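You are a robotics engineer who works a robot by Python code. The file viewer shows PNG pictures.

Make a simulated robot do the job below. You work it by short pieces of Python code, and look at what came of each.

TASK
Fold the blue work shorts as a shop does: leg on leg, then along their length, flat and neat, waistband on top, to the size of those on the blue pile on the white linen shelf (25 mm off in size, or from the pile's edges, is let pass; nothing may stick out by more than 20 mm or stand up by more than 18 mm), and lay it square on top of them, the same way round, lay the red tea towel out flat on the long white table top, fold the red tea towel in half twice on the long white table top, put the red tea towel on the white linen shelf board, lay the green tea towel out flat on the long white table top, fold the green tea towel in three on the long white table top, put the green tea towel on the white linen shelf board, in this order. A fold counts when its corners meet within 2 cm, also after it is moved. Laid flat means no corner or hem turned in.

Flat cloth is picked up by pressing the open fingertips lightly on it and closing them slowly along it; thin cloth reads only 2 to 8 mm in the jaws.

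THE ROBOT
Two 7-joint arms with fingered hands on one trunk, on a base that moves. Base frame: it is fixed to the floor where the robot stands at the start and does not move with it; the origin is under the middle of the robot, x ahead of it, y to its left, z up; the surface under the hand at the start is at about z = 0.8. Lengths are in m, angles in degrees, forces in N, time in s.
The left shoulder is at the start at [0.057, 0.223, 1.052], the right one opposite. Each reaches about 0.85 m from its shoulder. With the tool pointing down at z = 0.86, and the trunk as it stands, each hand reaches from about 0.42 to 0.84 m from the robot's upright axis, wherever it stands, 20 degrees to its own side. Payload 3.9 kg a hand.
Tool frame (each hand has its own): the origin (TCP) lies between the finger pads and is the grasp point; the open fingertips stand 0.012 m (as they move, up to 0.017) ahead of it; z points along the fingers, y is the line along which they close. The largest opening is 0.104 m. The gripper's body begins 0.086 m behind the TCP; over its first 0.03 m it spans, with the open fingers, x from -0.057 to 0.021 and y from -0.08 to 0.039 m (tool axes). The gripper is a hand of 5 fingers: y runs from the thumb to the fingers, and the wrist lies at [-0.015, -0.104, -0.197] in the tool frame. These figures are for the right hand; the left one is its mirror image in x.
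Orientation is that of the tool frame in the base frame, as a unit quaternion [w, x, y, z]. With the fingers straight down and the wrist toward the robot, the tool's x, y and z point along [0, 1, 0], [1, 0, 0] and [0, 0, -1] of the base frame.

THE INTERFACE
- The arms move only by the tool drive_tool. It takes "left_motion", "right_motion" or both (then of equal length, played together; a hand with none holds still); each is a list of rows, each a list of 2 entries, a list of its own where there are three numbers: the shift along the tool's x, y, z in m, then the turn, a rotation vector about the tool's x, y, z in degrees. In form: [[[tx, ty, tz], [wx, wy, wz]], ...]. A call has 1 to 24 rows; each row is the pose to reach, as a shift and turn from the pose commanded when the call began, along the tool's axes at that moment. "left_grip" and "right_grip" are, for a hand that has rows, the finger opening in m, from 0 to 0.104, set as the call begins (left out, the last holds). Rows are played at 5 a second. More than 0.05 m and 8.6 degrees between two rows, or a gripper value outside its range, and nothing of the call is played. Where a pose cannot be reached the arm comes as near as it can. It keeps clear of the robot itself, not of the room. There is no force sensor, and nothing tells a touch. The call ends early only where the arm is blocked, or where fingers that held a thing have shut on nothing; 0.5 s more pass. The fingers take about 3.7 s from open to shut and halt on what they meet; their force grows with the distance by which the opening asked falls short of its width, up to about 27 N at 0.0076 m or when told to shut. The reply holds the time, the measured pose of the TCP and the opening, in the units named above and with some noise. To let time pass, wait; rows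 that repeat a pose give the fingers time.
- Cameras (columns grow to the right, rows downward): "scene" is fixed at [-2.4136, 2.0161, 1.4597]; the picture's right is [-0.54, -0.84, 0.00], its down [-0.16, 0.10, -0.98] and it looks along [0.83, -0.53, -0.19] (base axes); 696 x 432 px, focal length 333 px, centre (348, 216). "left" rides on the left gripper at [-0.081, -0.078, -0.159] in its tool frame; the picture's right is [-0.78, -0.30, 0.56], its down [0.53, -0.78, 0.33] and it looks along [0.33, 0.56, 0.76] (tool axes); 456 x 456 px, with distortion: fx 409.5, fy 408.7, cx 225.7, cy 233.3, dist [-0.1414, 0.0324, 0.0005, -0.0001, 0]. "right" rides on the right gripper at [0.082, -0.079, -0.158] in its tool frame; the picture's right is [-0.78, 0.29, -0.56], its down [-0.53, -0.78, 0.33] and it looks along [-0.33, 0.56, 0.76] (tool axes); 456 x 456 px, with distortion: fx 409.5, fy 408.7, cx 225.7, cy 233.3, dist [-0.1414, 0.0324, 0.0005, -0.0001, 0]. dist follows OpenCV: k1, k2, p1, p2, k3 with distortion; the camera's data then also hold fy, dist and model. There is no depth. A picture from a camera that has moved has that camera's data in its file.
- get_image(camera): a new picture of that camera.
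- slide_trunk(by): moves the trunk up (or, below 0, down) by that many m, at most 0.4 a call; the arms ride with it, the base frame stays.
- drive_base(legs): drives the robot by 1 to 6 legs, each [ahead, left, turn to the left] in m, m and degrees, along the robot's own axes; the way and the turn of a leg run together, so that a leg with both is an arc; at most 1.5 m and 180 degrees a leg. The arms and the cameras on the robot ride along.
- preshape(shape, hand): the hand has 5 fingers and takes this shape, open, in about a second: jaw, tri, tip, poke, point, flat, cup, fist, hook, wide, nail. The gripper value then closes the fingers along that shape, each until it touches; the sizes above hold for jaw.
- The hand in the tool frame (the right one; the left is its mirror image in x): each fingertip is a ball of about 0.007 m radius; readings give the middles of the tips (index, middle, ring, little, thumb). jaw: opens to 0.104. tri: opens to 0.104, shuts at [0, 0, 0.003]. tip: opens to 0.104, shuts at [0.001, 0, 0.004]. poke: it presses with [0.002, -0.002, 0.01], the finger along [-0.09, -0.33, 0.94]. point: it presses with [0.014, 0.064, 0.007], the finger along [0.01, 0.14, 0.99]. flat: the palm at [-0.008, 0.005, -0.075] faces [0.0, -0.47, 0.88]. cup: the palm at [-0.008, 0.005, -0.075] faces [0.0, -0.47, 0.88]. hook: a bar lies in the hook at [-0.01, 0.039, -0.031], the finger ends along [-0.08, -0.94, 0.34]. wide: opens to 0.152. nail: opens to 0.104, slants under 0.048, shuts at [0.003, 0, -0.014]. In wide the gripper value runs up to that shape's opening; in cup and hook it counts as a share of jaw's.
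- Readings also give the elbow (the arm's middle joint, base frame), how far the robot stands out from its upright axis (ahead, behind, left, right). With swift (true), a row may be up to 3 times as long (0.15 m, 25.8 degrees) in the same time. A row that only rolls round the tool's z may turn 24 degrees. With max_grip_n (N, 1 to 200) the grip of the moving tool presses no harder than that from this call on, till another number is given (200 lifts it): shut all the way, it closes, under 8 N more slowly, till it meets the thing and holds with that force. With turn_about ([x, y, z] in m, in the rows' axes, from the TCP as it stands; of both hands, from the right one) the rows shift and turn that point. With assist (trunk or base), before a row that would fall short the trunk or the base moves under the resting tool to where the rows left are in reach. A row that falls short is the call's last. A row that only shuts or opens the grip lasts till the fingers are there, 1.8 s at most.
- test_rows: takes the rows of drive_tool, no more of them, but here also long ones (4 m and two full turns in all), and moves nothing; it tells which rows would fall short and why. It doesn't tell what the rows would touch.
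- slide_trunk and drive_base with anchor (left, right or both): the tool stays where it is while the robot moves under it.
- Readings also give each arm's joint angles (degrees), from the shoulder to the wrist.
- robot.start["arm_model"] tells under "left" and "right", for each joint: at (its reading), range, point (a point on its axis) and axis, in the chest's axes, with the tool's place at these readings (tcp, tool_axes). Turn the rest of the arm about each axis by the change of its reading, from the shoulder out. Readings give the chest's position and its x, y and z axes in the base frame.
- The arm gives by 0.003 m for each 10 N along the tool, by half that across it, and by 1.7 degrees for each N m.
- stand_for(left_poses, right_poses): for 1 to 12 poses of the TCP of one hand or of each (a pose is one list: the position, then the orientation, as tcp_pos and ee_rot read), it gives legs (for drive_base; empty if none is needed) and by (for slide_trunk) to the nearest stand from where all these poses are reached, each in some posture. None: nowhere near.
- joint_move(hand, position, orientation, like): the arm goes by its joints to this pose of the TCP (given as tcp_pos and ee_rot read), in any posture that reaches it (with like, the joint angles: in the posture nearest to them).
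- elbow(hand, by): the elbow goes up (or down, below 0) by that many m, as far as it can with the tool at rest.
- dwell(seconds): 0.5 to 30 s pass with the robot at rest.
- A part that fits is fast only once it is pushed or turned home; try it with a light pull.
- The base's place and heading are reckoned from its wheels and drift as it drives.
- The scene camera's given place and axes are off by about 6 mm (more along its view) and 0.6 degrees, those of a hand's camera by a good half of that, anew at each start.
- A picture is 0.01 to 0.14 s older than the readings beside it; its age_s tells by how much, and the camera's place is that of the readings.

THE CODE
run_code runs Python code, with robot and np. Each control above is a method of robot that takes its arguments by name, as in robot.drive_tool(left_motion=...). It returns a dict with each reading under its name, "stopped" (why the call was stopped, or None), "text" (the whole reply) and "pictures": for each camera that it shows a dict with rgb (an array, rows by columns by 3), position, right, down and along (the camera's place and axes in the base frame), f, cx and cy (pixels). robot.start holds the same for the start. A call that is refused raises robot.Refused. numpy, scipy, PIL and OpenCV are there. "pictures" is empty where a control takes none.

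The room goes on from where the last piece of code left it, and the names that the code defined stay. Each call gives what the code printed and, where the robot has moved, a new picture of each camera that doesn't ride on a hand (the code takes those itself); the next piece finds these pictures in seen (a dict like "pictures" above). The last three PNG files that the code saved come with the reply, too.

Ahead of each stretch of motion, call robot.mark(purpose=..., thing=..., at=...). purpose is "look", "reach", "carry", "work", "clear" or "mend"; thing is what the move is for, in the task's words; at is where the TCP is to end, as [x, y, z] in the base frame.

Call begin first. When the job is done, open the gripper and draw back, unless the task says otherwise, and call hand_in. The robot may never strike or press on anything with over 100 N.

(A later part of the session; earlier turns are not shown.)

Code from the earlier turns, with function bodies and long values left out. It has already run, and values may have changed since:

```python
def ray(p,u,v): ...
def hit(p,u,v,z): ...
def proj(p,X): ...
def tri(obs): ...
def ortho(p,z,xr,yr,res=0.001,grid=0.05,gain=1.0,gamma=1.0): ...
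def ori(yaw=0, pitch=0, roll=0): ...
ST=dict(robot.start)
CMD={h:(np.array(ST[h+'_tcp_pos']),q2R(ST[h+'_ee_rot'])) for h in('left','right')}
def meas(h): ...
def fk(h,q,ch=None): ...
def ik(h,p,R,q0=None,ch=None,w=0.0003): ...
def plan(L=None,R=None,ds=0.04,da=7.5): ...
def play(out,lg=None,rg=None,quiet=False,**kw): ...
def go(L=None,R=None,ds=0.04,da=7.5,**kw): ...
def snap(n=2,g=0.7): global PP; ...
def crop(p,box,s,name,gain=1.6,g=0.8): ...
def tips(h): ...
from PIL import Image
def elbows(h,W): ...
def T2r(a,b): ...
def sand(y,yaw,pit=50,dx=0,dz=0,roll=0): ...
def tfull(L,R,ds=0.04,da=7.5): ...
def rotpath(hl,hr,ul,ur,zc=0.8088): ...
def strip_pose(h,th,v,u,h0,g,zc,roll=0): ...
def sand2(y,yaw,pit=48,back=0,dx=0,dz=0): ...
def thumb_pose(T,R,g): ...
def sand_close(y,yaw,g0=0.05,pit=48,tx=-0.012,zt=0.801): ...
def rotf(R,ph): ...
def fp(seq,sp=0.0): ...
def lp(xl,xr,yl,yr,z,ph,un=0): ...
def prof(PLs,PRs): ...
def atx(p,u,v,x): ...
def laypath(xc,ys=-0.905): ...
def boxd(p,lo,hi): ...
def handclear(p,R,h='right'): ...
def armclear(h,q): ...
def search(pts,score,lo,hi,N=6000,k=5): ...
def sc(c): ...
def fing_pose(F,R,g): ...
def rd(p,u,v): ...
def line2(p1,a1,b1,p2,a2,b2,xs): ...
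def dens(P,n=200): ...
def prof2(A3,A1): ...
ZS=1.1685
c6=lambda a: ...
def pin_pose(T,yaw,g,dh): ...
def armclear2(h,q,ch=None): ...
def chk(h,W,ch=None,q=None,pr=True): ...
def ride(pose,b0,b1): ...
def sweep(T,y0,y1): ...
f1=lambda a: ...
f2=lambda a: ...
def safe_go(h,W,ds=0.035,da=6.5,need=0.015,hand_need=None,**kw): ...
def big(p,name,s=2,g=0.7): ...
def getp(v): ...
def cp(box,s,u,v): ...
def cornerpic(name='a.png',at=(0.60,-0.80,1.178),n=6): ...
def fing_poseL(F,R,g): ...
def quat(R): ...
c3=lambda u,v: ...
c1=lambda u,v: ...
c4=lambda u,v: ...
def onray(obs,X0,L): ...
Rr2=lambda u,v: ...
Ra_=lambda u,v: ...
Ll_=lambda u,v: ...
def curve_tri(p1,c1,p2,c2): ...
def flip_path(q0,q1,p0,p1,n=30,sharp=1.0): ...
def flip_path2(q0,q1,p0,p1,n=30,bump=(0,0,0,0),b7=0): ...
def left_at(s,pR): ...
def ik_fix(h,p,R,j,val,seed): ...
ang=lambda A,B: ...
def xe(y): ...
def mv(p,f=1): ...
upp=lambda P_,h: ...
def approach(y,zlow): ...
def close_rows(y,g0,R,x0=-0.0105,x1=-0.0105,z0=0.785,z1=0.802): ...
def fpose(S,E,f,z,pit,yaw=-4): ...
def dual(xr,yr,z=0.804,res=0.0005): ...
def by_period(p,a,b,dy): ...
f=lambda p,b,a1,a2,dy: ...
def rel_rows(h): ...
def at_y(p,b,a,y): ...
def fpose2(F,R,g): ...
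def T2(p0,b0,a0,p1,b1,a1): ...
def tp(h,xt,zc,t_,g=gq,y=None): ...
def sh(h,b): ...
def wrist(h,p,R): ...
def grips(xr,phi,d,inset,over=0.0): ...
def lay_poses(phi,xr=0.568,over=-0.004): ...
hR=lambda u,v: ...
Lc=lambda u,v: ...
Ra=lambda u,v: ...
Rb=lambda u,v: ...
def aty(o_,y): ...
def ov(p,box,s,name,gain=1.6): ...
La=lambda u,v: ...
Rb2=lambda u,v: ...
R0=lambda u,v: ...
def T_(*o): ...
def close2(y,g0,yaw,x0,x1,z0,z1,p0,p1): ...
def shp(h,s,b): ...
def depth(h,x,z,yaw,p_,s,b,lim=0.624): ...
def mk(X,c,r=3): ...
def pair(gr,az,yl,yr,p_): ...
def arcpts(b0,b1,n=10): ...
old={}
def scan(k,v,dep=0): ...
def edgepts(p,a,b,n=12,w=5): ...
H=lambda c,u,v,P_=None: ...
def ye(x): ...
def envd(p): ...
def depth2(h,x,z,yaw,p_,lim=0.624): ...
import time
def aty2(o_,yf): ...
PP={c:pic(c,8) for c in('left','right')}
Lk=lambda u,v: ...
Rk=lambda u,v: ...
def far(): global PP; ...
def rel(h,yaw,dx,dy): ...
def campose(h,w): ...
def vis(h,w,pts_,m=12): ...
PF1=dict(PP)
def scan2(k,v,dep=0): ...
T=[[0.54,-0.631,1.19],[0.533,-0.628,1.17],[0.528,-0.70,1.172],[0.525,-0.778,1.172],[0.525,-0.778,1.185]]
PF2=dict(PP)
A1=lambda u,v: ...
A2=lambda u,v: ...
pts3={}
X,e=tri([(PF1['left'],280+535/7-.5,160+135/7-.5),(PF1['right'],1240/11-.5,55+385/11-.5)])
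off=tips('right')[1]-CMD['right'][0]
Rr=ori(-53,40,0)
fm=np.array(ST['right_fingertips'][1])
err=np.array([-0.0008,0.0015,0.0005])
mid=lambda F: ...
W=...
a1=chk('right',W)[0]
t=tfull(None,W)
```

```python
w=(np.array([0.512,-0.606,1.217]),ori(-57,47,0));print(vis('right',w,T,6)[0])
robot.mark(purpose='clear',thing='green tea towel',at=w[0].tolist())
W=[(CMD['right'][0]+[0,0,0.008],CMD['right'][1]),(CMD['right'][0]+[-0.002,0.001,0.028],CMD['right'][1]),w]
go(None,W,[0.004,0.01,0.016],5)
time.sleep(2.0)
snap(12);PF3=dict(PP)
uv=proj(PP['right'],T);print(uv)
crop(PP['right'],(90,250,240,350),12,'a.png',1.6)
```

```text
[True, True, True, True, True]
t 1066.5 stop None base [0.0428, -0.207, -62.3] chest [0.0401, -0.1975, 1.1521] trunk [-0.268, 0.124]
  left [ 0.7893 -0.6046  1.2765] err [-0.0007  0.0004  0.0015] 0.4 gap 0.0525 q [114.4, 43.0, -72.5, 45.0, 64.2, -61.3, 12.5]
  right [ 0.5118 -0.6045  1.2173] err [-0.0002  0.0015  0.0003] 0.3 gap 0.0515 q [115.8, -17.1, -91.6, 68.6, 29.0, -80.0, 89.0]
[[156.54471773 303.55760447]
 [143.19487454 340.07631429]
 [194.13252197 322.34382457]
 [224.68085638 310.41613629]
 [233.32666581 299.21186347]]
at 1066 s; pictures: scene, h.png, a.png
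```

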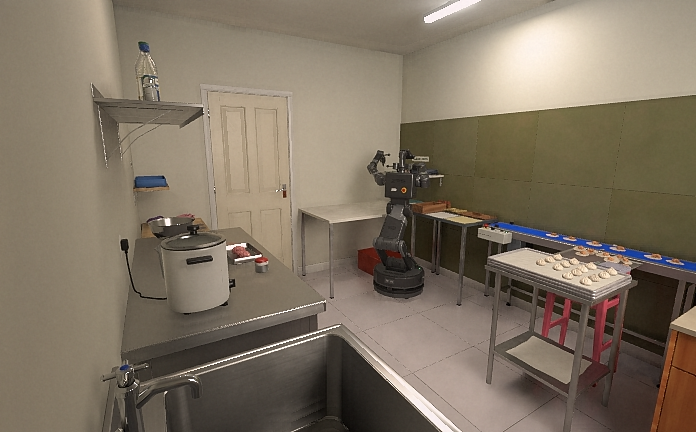

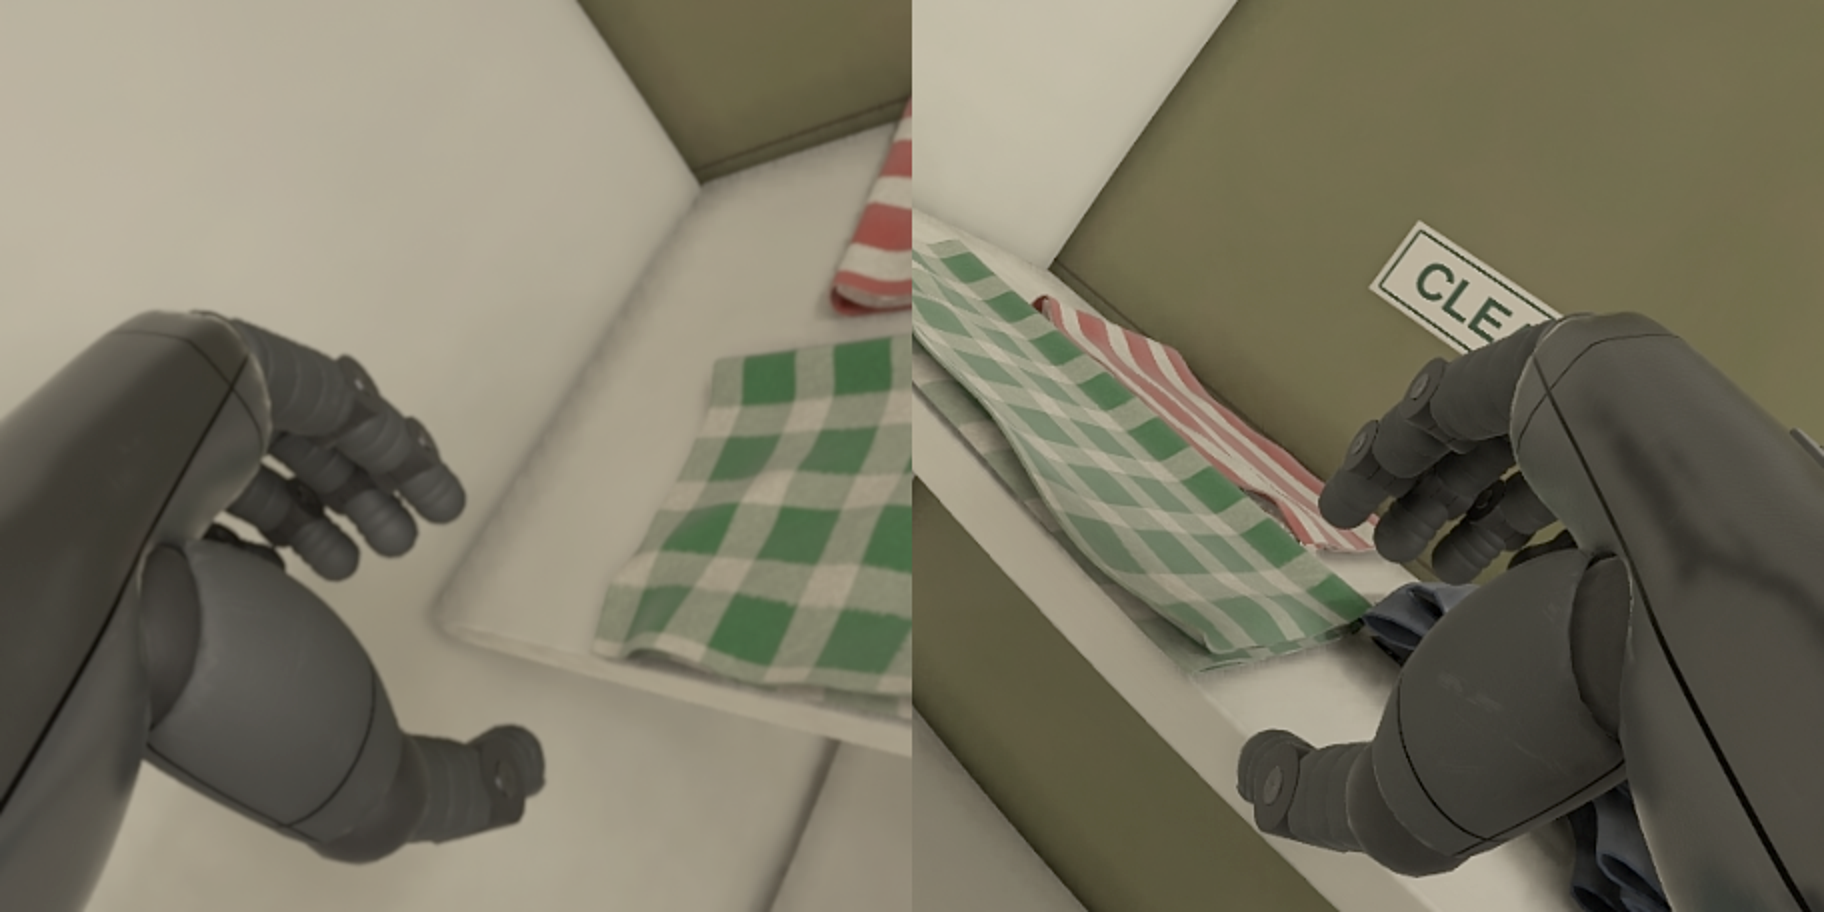

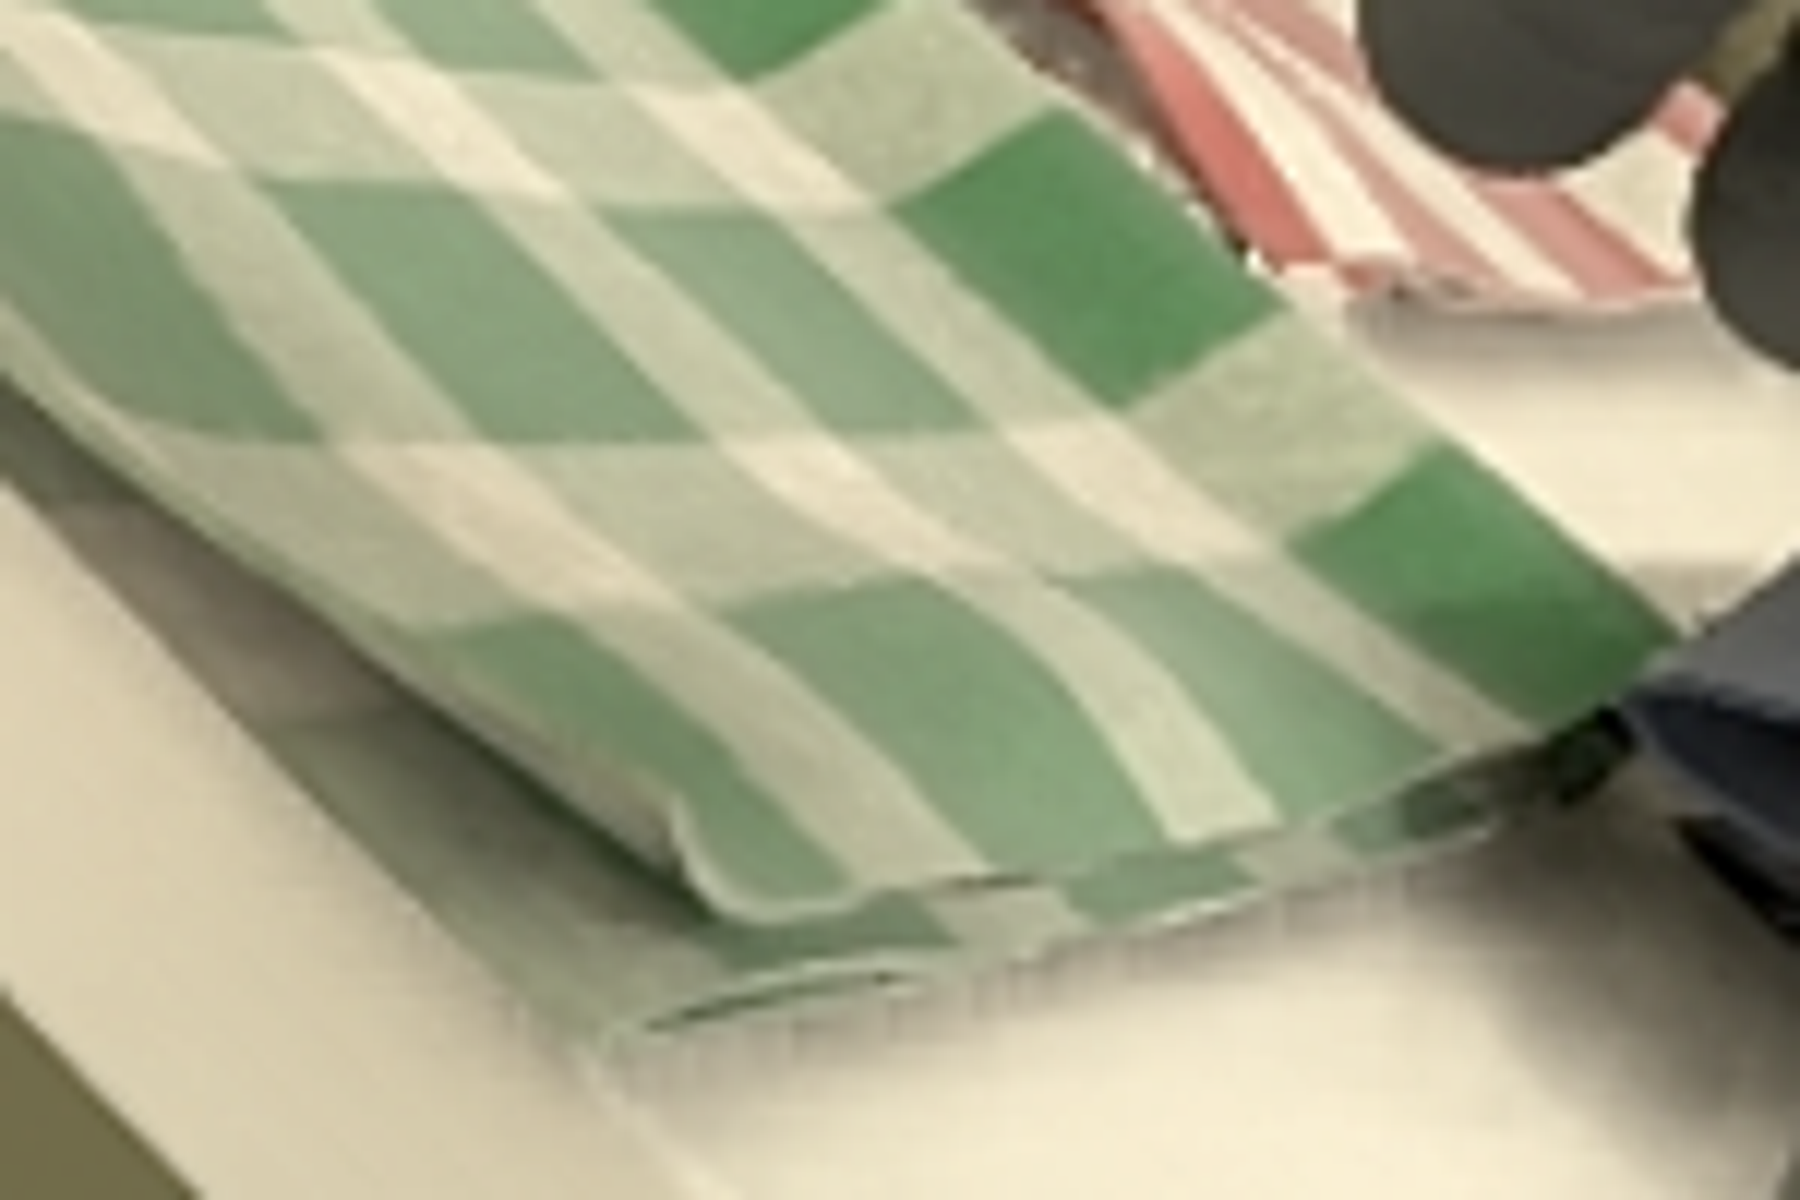

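```python
A3=lambda u,v:(PF3['right'],90+u/12-.5,250+v/12-.5)
def on_y(o_,y):
    p,u,v=o_;r=ray(p,u,v);o=np.array(p['position']);return o+r*(y-o[1])/r[1]
print([np.round(np.linalg.norm(on_y(A3(675,800),y)-on_y(A3(605,1050),-0.630)),4) for y in(-0.626,-0.629,-0.632)])
print('tip now',tri([A1(1445,490),A2(1512,522)]))
print('tip old',tri([(old['PW11'],1238-912,541-456),(old['PW5'],770-456,607-456)]))
TP=[[0.19,-0.66,1.17],[0.20,-0.675,1.225],[0.385,-0.685,1.225],[0.385,-0.67,1.17],[0.51,-0.74,1.2],[0.2,-0.93,1.225],[0.45,-0.95,1.225],[0.55,-0.63,1.17]]
out=[]
for x in np.arange(0.10,0.42,0.04):
  for y in np.arange(-0.60,-0.40,0.04):
    for z in(1.28,1.32,1.36,1.40):
      for yw in range(-110,-39,10):
        for p_ in(10,20,30,40):
            w=(np.array([x,y,z]),ori(yw,p_,0))
            ok,q=vis('right',w,TP,6)
            if sum(ok)<len(TP)-1 or handclear(*w,'right')<0.06: continue
            out.append((np.linalg.norm(w[0]-CMD['right'][0])+0.002*(abs(yw+57)+abs(p_-47))+0.1*(len(TP)-sum(ok)),x,y,z,yw,p_,np.round(q['position'],3),ok))
out.sort(key=lambda t:t[0]);print(len(out));n_=0
for o_ in out[:80]:
    w=(np.array(o_[1:4]),ori(o_[4],o_[5],0));q,e,ea=ik('right',*w)
    if e<0.001 and n_<12: n_+=1;print(np.round(o_[:6],3).tolist(),o_[6],np.array(o_[7]).astype(int),q,round(armclear2('right',q),3),fk('right',q)[2][3].round(3))
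```

```text
[np.float64(0.0142), np.float64(0.0127), np.float64(0.012)]
tip now (array([ 0.52044291, -0.7278893 ,  1.18703096]), [0.0001, 0.0001])
tip old (array([ 0.48355656, -0.89282408,  1.22953957]), [0.0003, 0.0003])
91
[0.534, 0.18, -0.44, 1.4, -60.0, 40.0] [ 0.166 -0.262  1.471] [1 1 1 1 1 1 1 0] [ 153.   14.  -64.  110.   81. -113.   89.] 0.284 [-0.122 -0.501  1.434]
[0.535, 0.14, -0.52, 1.28, -40.0, 40.0] [ 0.066 -0.358  1.351] [1 1 1 1 1 0 1 1] [127.  43. -58. 141.  72. -91.  81.] 0.253 [-0.232 -0.613  1.3  ]
[0.536, 0.18, -0.6, 1.32, -40.0, 20.0] [ 0.132 -0.46   1.442] [1 1 1 1 1 0 1 1] [121.  33. -57. 108.  80. -96.  54.] 0.226 [-0.17  -0.63   1.293]
[0.538, 0.18, -0.52, 1.32, -70.0, 20.0] [ 0.209 -0.375  1.442] [1 1 1 1 1 1 1 0] [ 143.   18.  -72.  107.   88. -113.   92.] 0.266 [-0.119 -0.551  1.397]
[0.54, 0.18, -0.52, 1.36, -50.0, 20.0] [ 0.157 -0.374  1.482] [1 1 1 1 1 0 1 1] [ 135.   23.  -59.  105.   85. -108.   71.] 0.26 [-0.135 -0.585  1.364]
[0.543, 0.22, -0.44, 1.4, -60.0, 20.0] [ 0.223 -0.292  1.522] [1 1 1 1 1 0 1 1] [ 151.    7.  -65.   89.   90. -113.   81.] 0.27 [-0.08  -0.494  1.432]
[0.543, 0.26, -0.52, 1.4, -80.0, 10.0] [ 0.317 -0.405  1.542] [1 1 1 1 1 1 1 0] [ 153.   -2.  -84.   62.   95. -113.   77.] 0.262 [-0.035 -0.465  1.434]
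[0.551, 0.18, -0.48, 1.36, -50.0, 20.0] [ 0.157 -0.334  1.482] [1 1 1 1 1 0 1 1] [ 138.   19.  -56.  106.   87. -111.   76.] 0.259 [-0.119 -0.569  1.381]
[0.552, 0.18, -0.56, 1.36, -40.0, 20.0] [ 0.132 -0.42   1.482] [1 1 1 1 1 0 1 1] [ 127.   27.  -53.  103.   83. -102.   56.] 0.252 [-0.146 -0.612  1.327]
[0.556, 0.18, -0.6, 1.32, -40.0, 10.0] [ 0.15  -0.475  1.462] [1 1 1 1 1 0 1 1] [ 123.   29.  -58.   98.   86. -101.   50.] 0.223 [-0.15  -0.624  1.306]
[0.557, 0.14, -0.56, 1.32, -40.0, 30.0] [ 0.077 -0.407  1.418] [1 1 1 1 1 0 1 1] [124.  41. -54. 124.  80. -93.  64.] 0.246 [-0.218 -0.621  1.293]
[0.563, 0.14, -0.52, 1.32, -40.0, 30.0] [ 0.077 -0.367  1.418] [1 1 1 1 1 0 1 1] [127.  36. -52. 126.  83. -98.  70.] 0.253 [-0.195 -0.615  1.314]
at 1066 s; pictures: none, as the robot has not moved
```

```python
R=[(np.array([0.46,-0.565,1.27]),ori(-58,41,0)),(np.array([0.20,-0.515,1.335]),ori(-63,26,0))]
L=[(np.array([0.745,-0.535,1.285]),ori(-52,28,0)),(np.array([0.60,-0.36,1.29]),ori(-55,32,0))]
print(vis('right',R[-1],TP,6)[0])
P_=plan(L,R,0.03,6)
a1=chk('right',P_['right'],pr=False);a2=chk('left',P_['left'],pr=False);hc=min(handclear(*w,'right') for w in P_['right'])
t=tfull(L,R);print(a1,a2,hc,t)
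if t.startswith('every') and a1[0]>0.03 and hc>0.015:
    robot.mark(purpose='clear',thing='green tea towel',at=R[-1][0].tolist())
    go(L,R,0.03,6,lg=0.075,rg=0.075);print(ST['right_elbow'])
    snap(10);PF4=dict(PP)
```

```text
[True, True, True, True, True, False, True, False]
(np.float64(0.08022870467833645), array([ 139.,   17.,  -66.,  109.,   79., -113.,   87.])) (np.float64(0.23666578351762185), array([121.,  87., -61., 118.,  76., -84.,  35.])) 0.03690123198532736 every row is in reach
t 1070.3 stop None base [0.0428, -0.207, -62.3] chest [0.0378, -0.1954, 1.1535] trunk [-0.268, 0.124]
  left [ 0.5989 -0.3589  1.2911] err [-0.0011  0.0011  0.0011] 0.3 gap 0.074 q [120.0, 86.7, -60.1, 118.3, 76.2, -84.1, 34.8]
  right [ 0.199  -0.5147  1.3348] err [-0.001   0.0003 -0.0002] 0.4 gap 0.075 q [148.7, 19.7, -77.9, 109.1, 86.0, -101.8, 88.4]
[-0.143, -0.534, 1.414]
at 1070 s; pictures: scene, h.png
```

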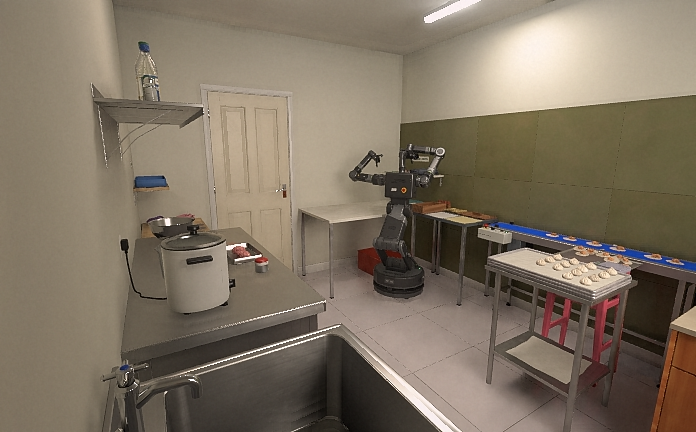

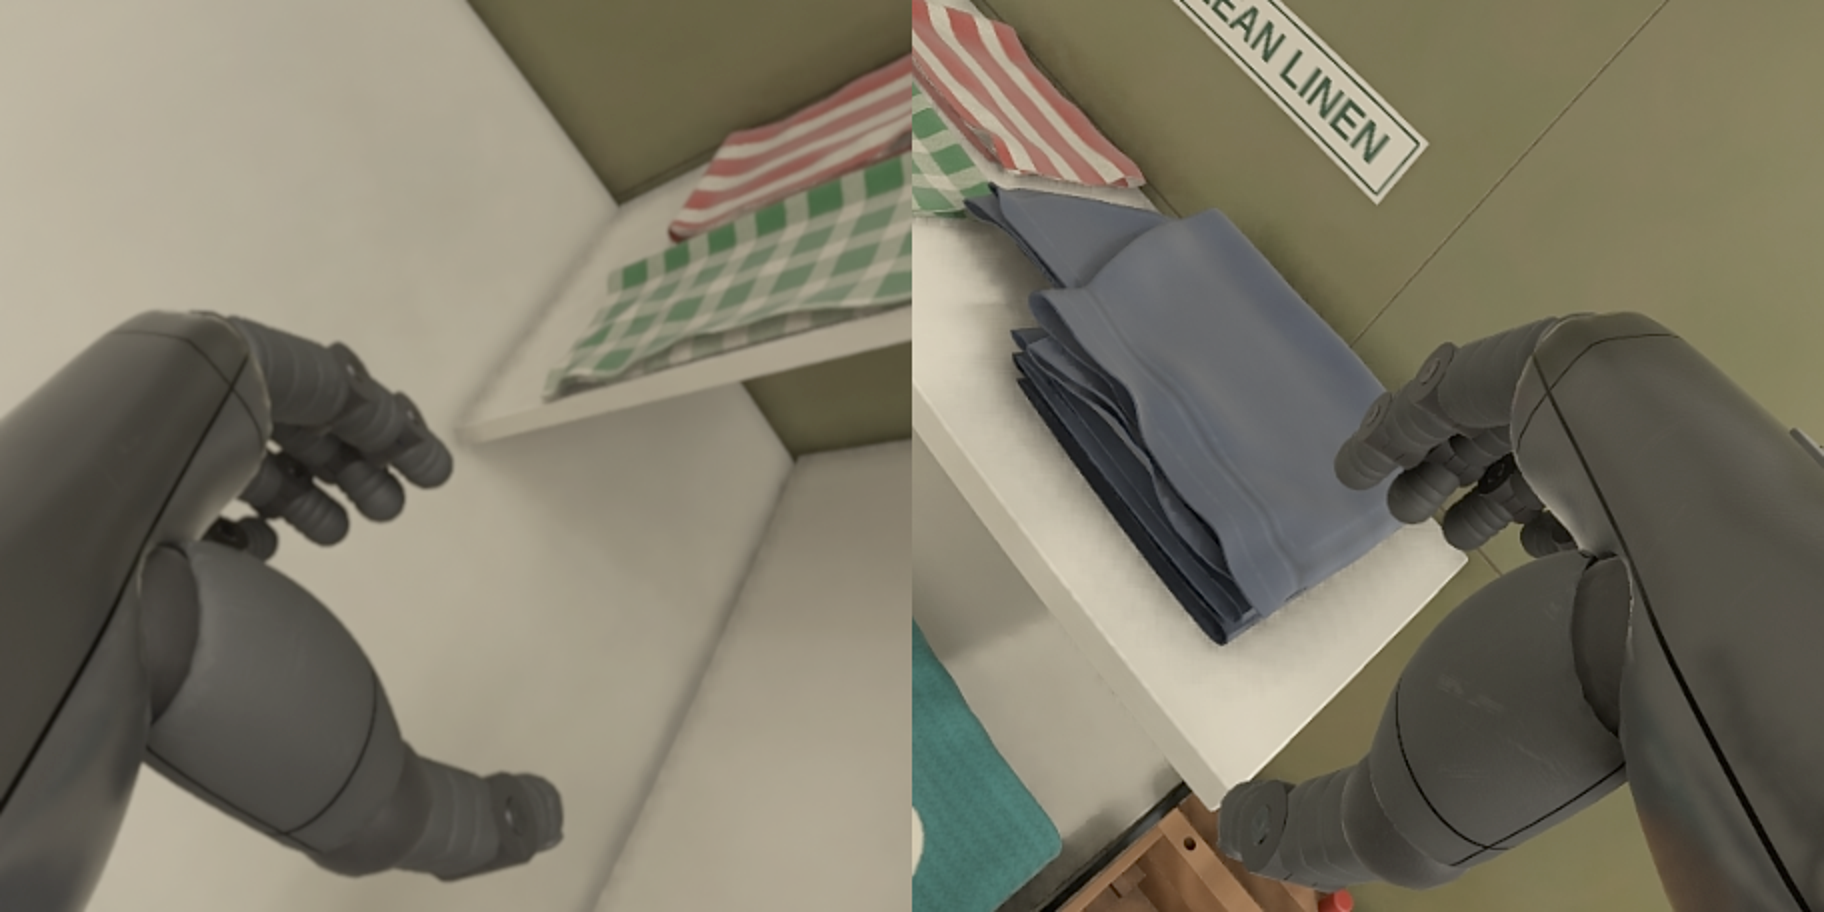

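```python
p=PF4['right']
def F4(u,v,z): return hit(p,(u-912)/2-.5,v/2-.5,z).round(3)
print('board corner',F4(1228,787,ZS),'pile FL bottom',F4(1222,643,1.170),'shorts FL',F4(1265,615,1.208),'shorts FR',F4(1035,296,1.222),'pile FR bottom',F4(1018,380,1.171),'tip',F4(966,202,1.187))
for k,bc,fl in(('PB6',(176,385),(152,316)),):
    print(k,hit(old[k],*bc,ZS).round(3),hit(old[k],*fl,1.170).round(3))
xr,yr=(0.12,0.62),(-1.02,-0.58)
ims=[np.array(ortho(q_,1.205,xr,yr,0.0007,0.05,gamma=0.6)) for q_ in(old["PS0['right']"],old['C3'],p)]
Image.fromarray(np.concatenate(ims,1)).save('a.png')
crop(p,(0,60,290,340),5,'b.png',1.7)
```

```text
board corner [ 0.17  -0.608  1.168] pile FL bottom [ 0.219 -0.666  1.17 ] shorts FL [ 0.214 -0.657  1.208] shorts FR [ 0.407 -0.671  1.222] pile FR bottom [ 0.396 -0.681  1.171] tip [ 0.522 -0.732  1.187]
PB6 [ 0.18  -0.608  1.168] [ 0.233 -0.665  1.17 ]
at 1070 s; pictures: a.png, b.png
```

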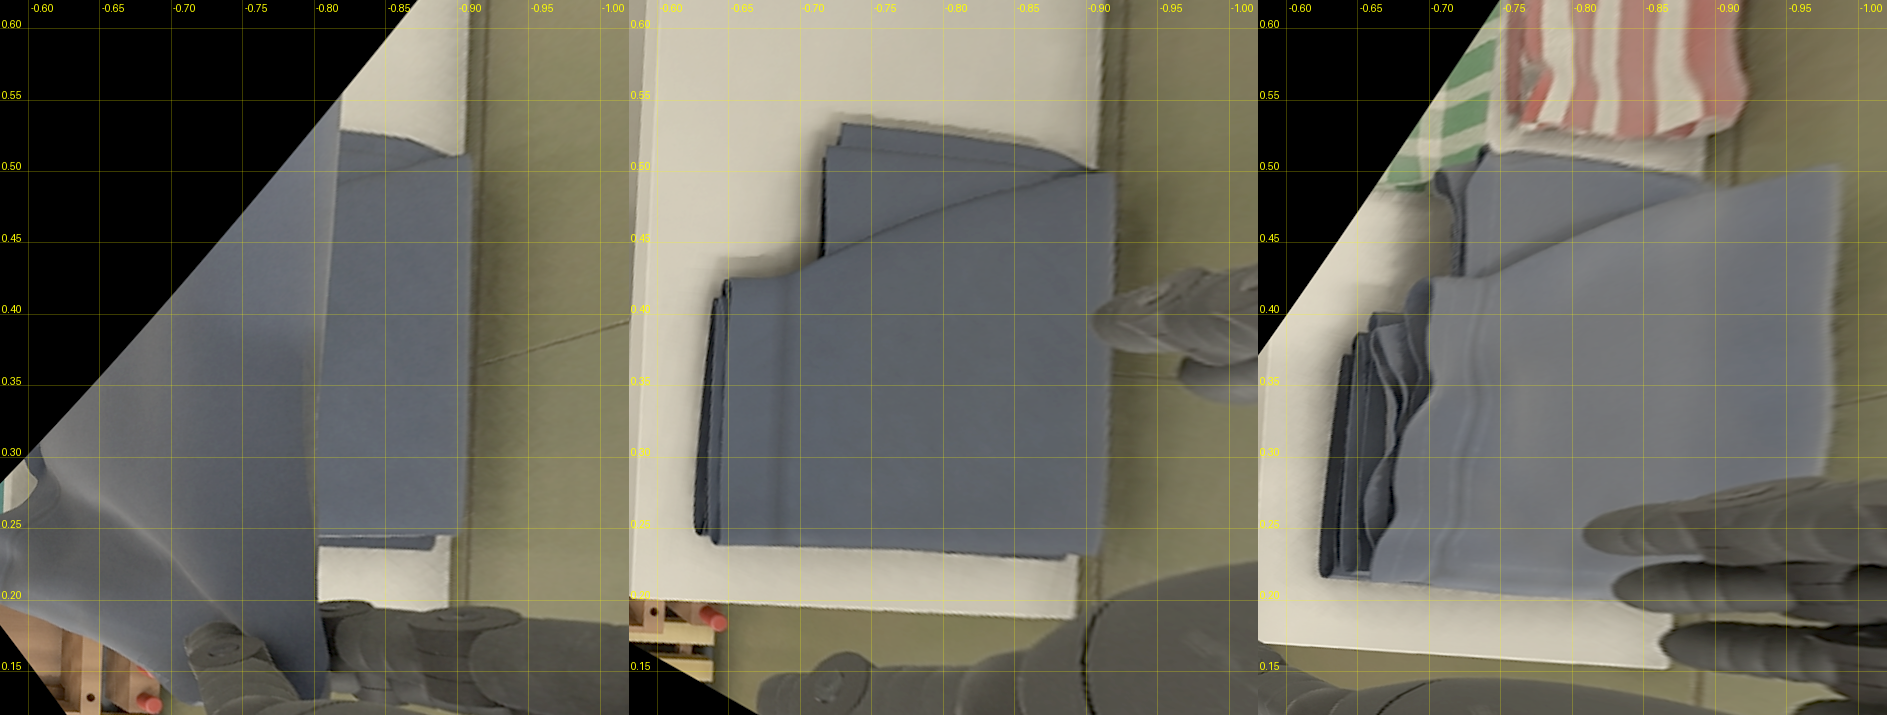

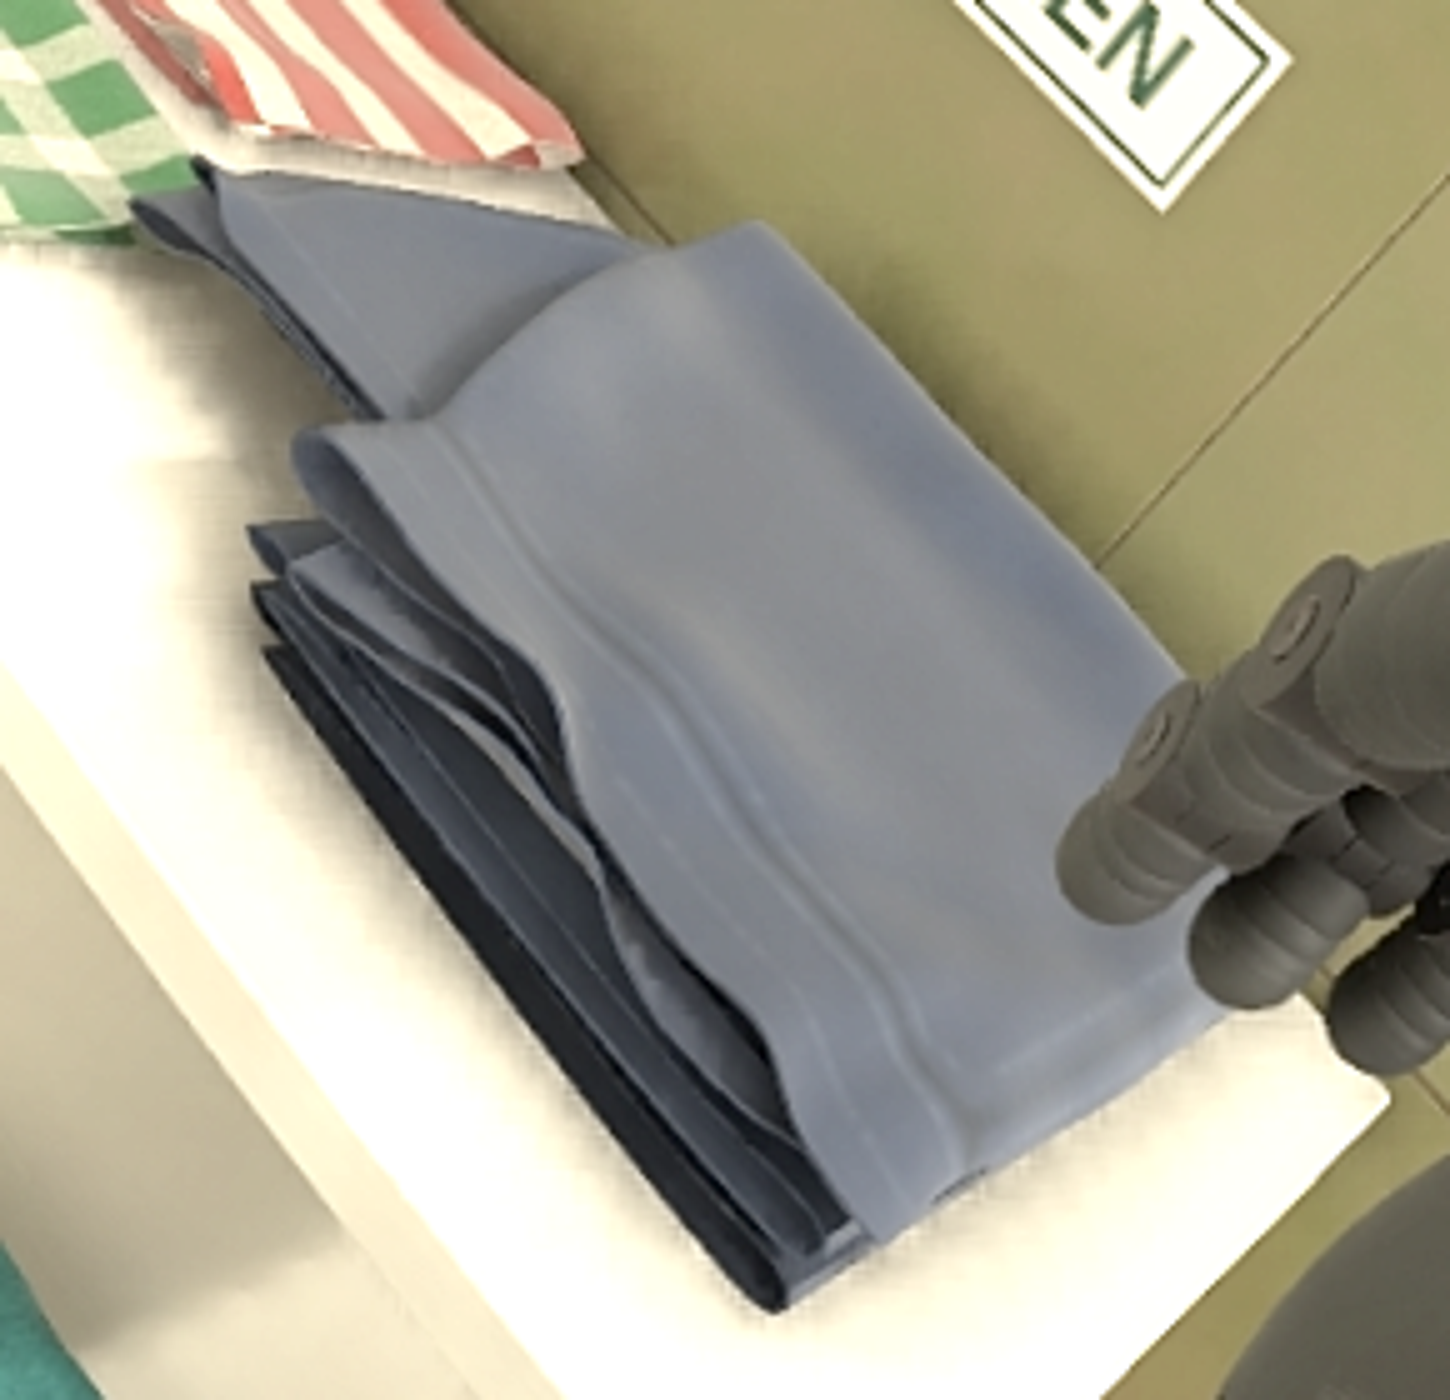

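Request:
hand_in()

```text
Handed in.
```

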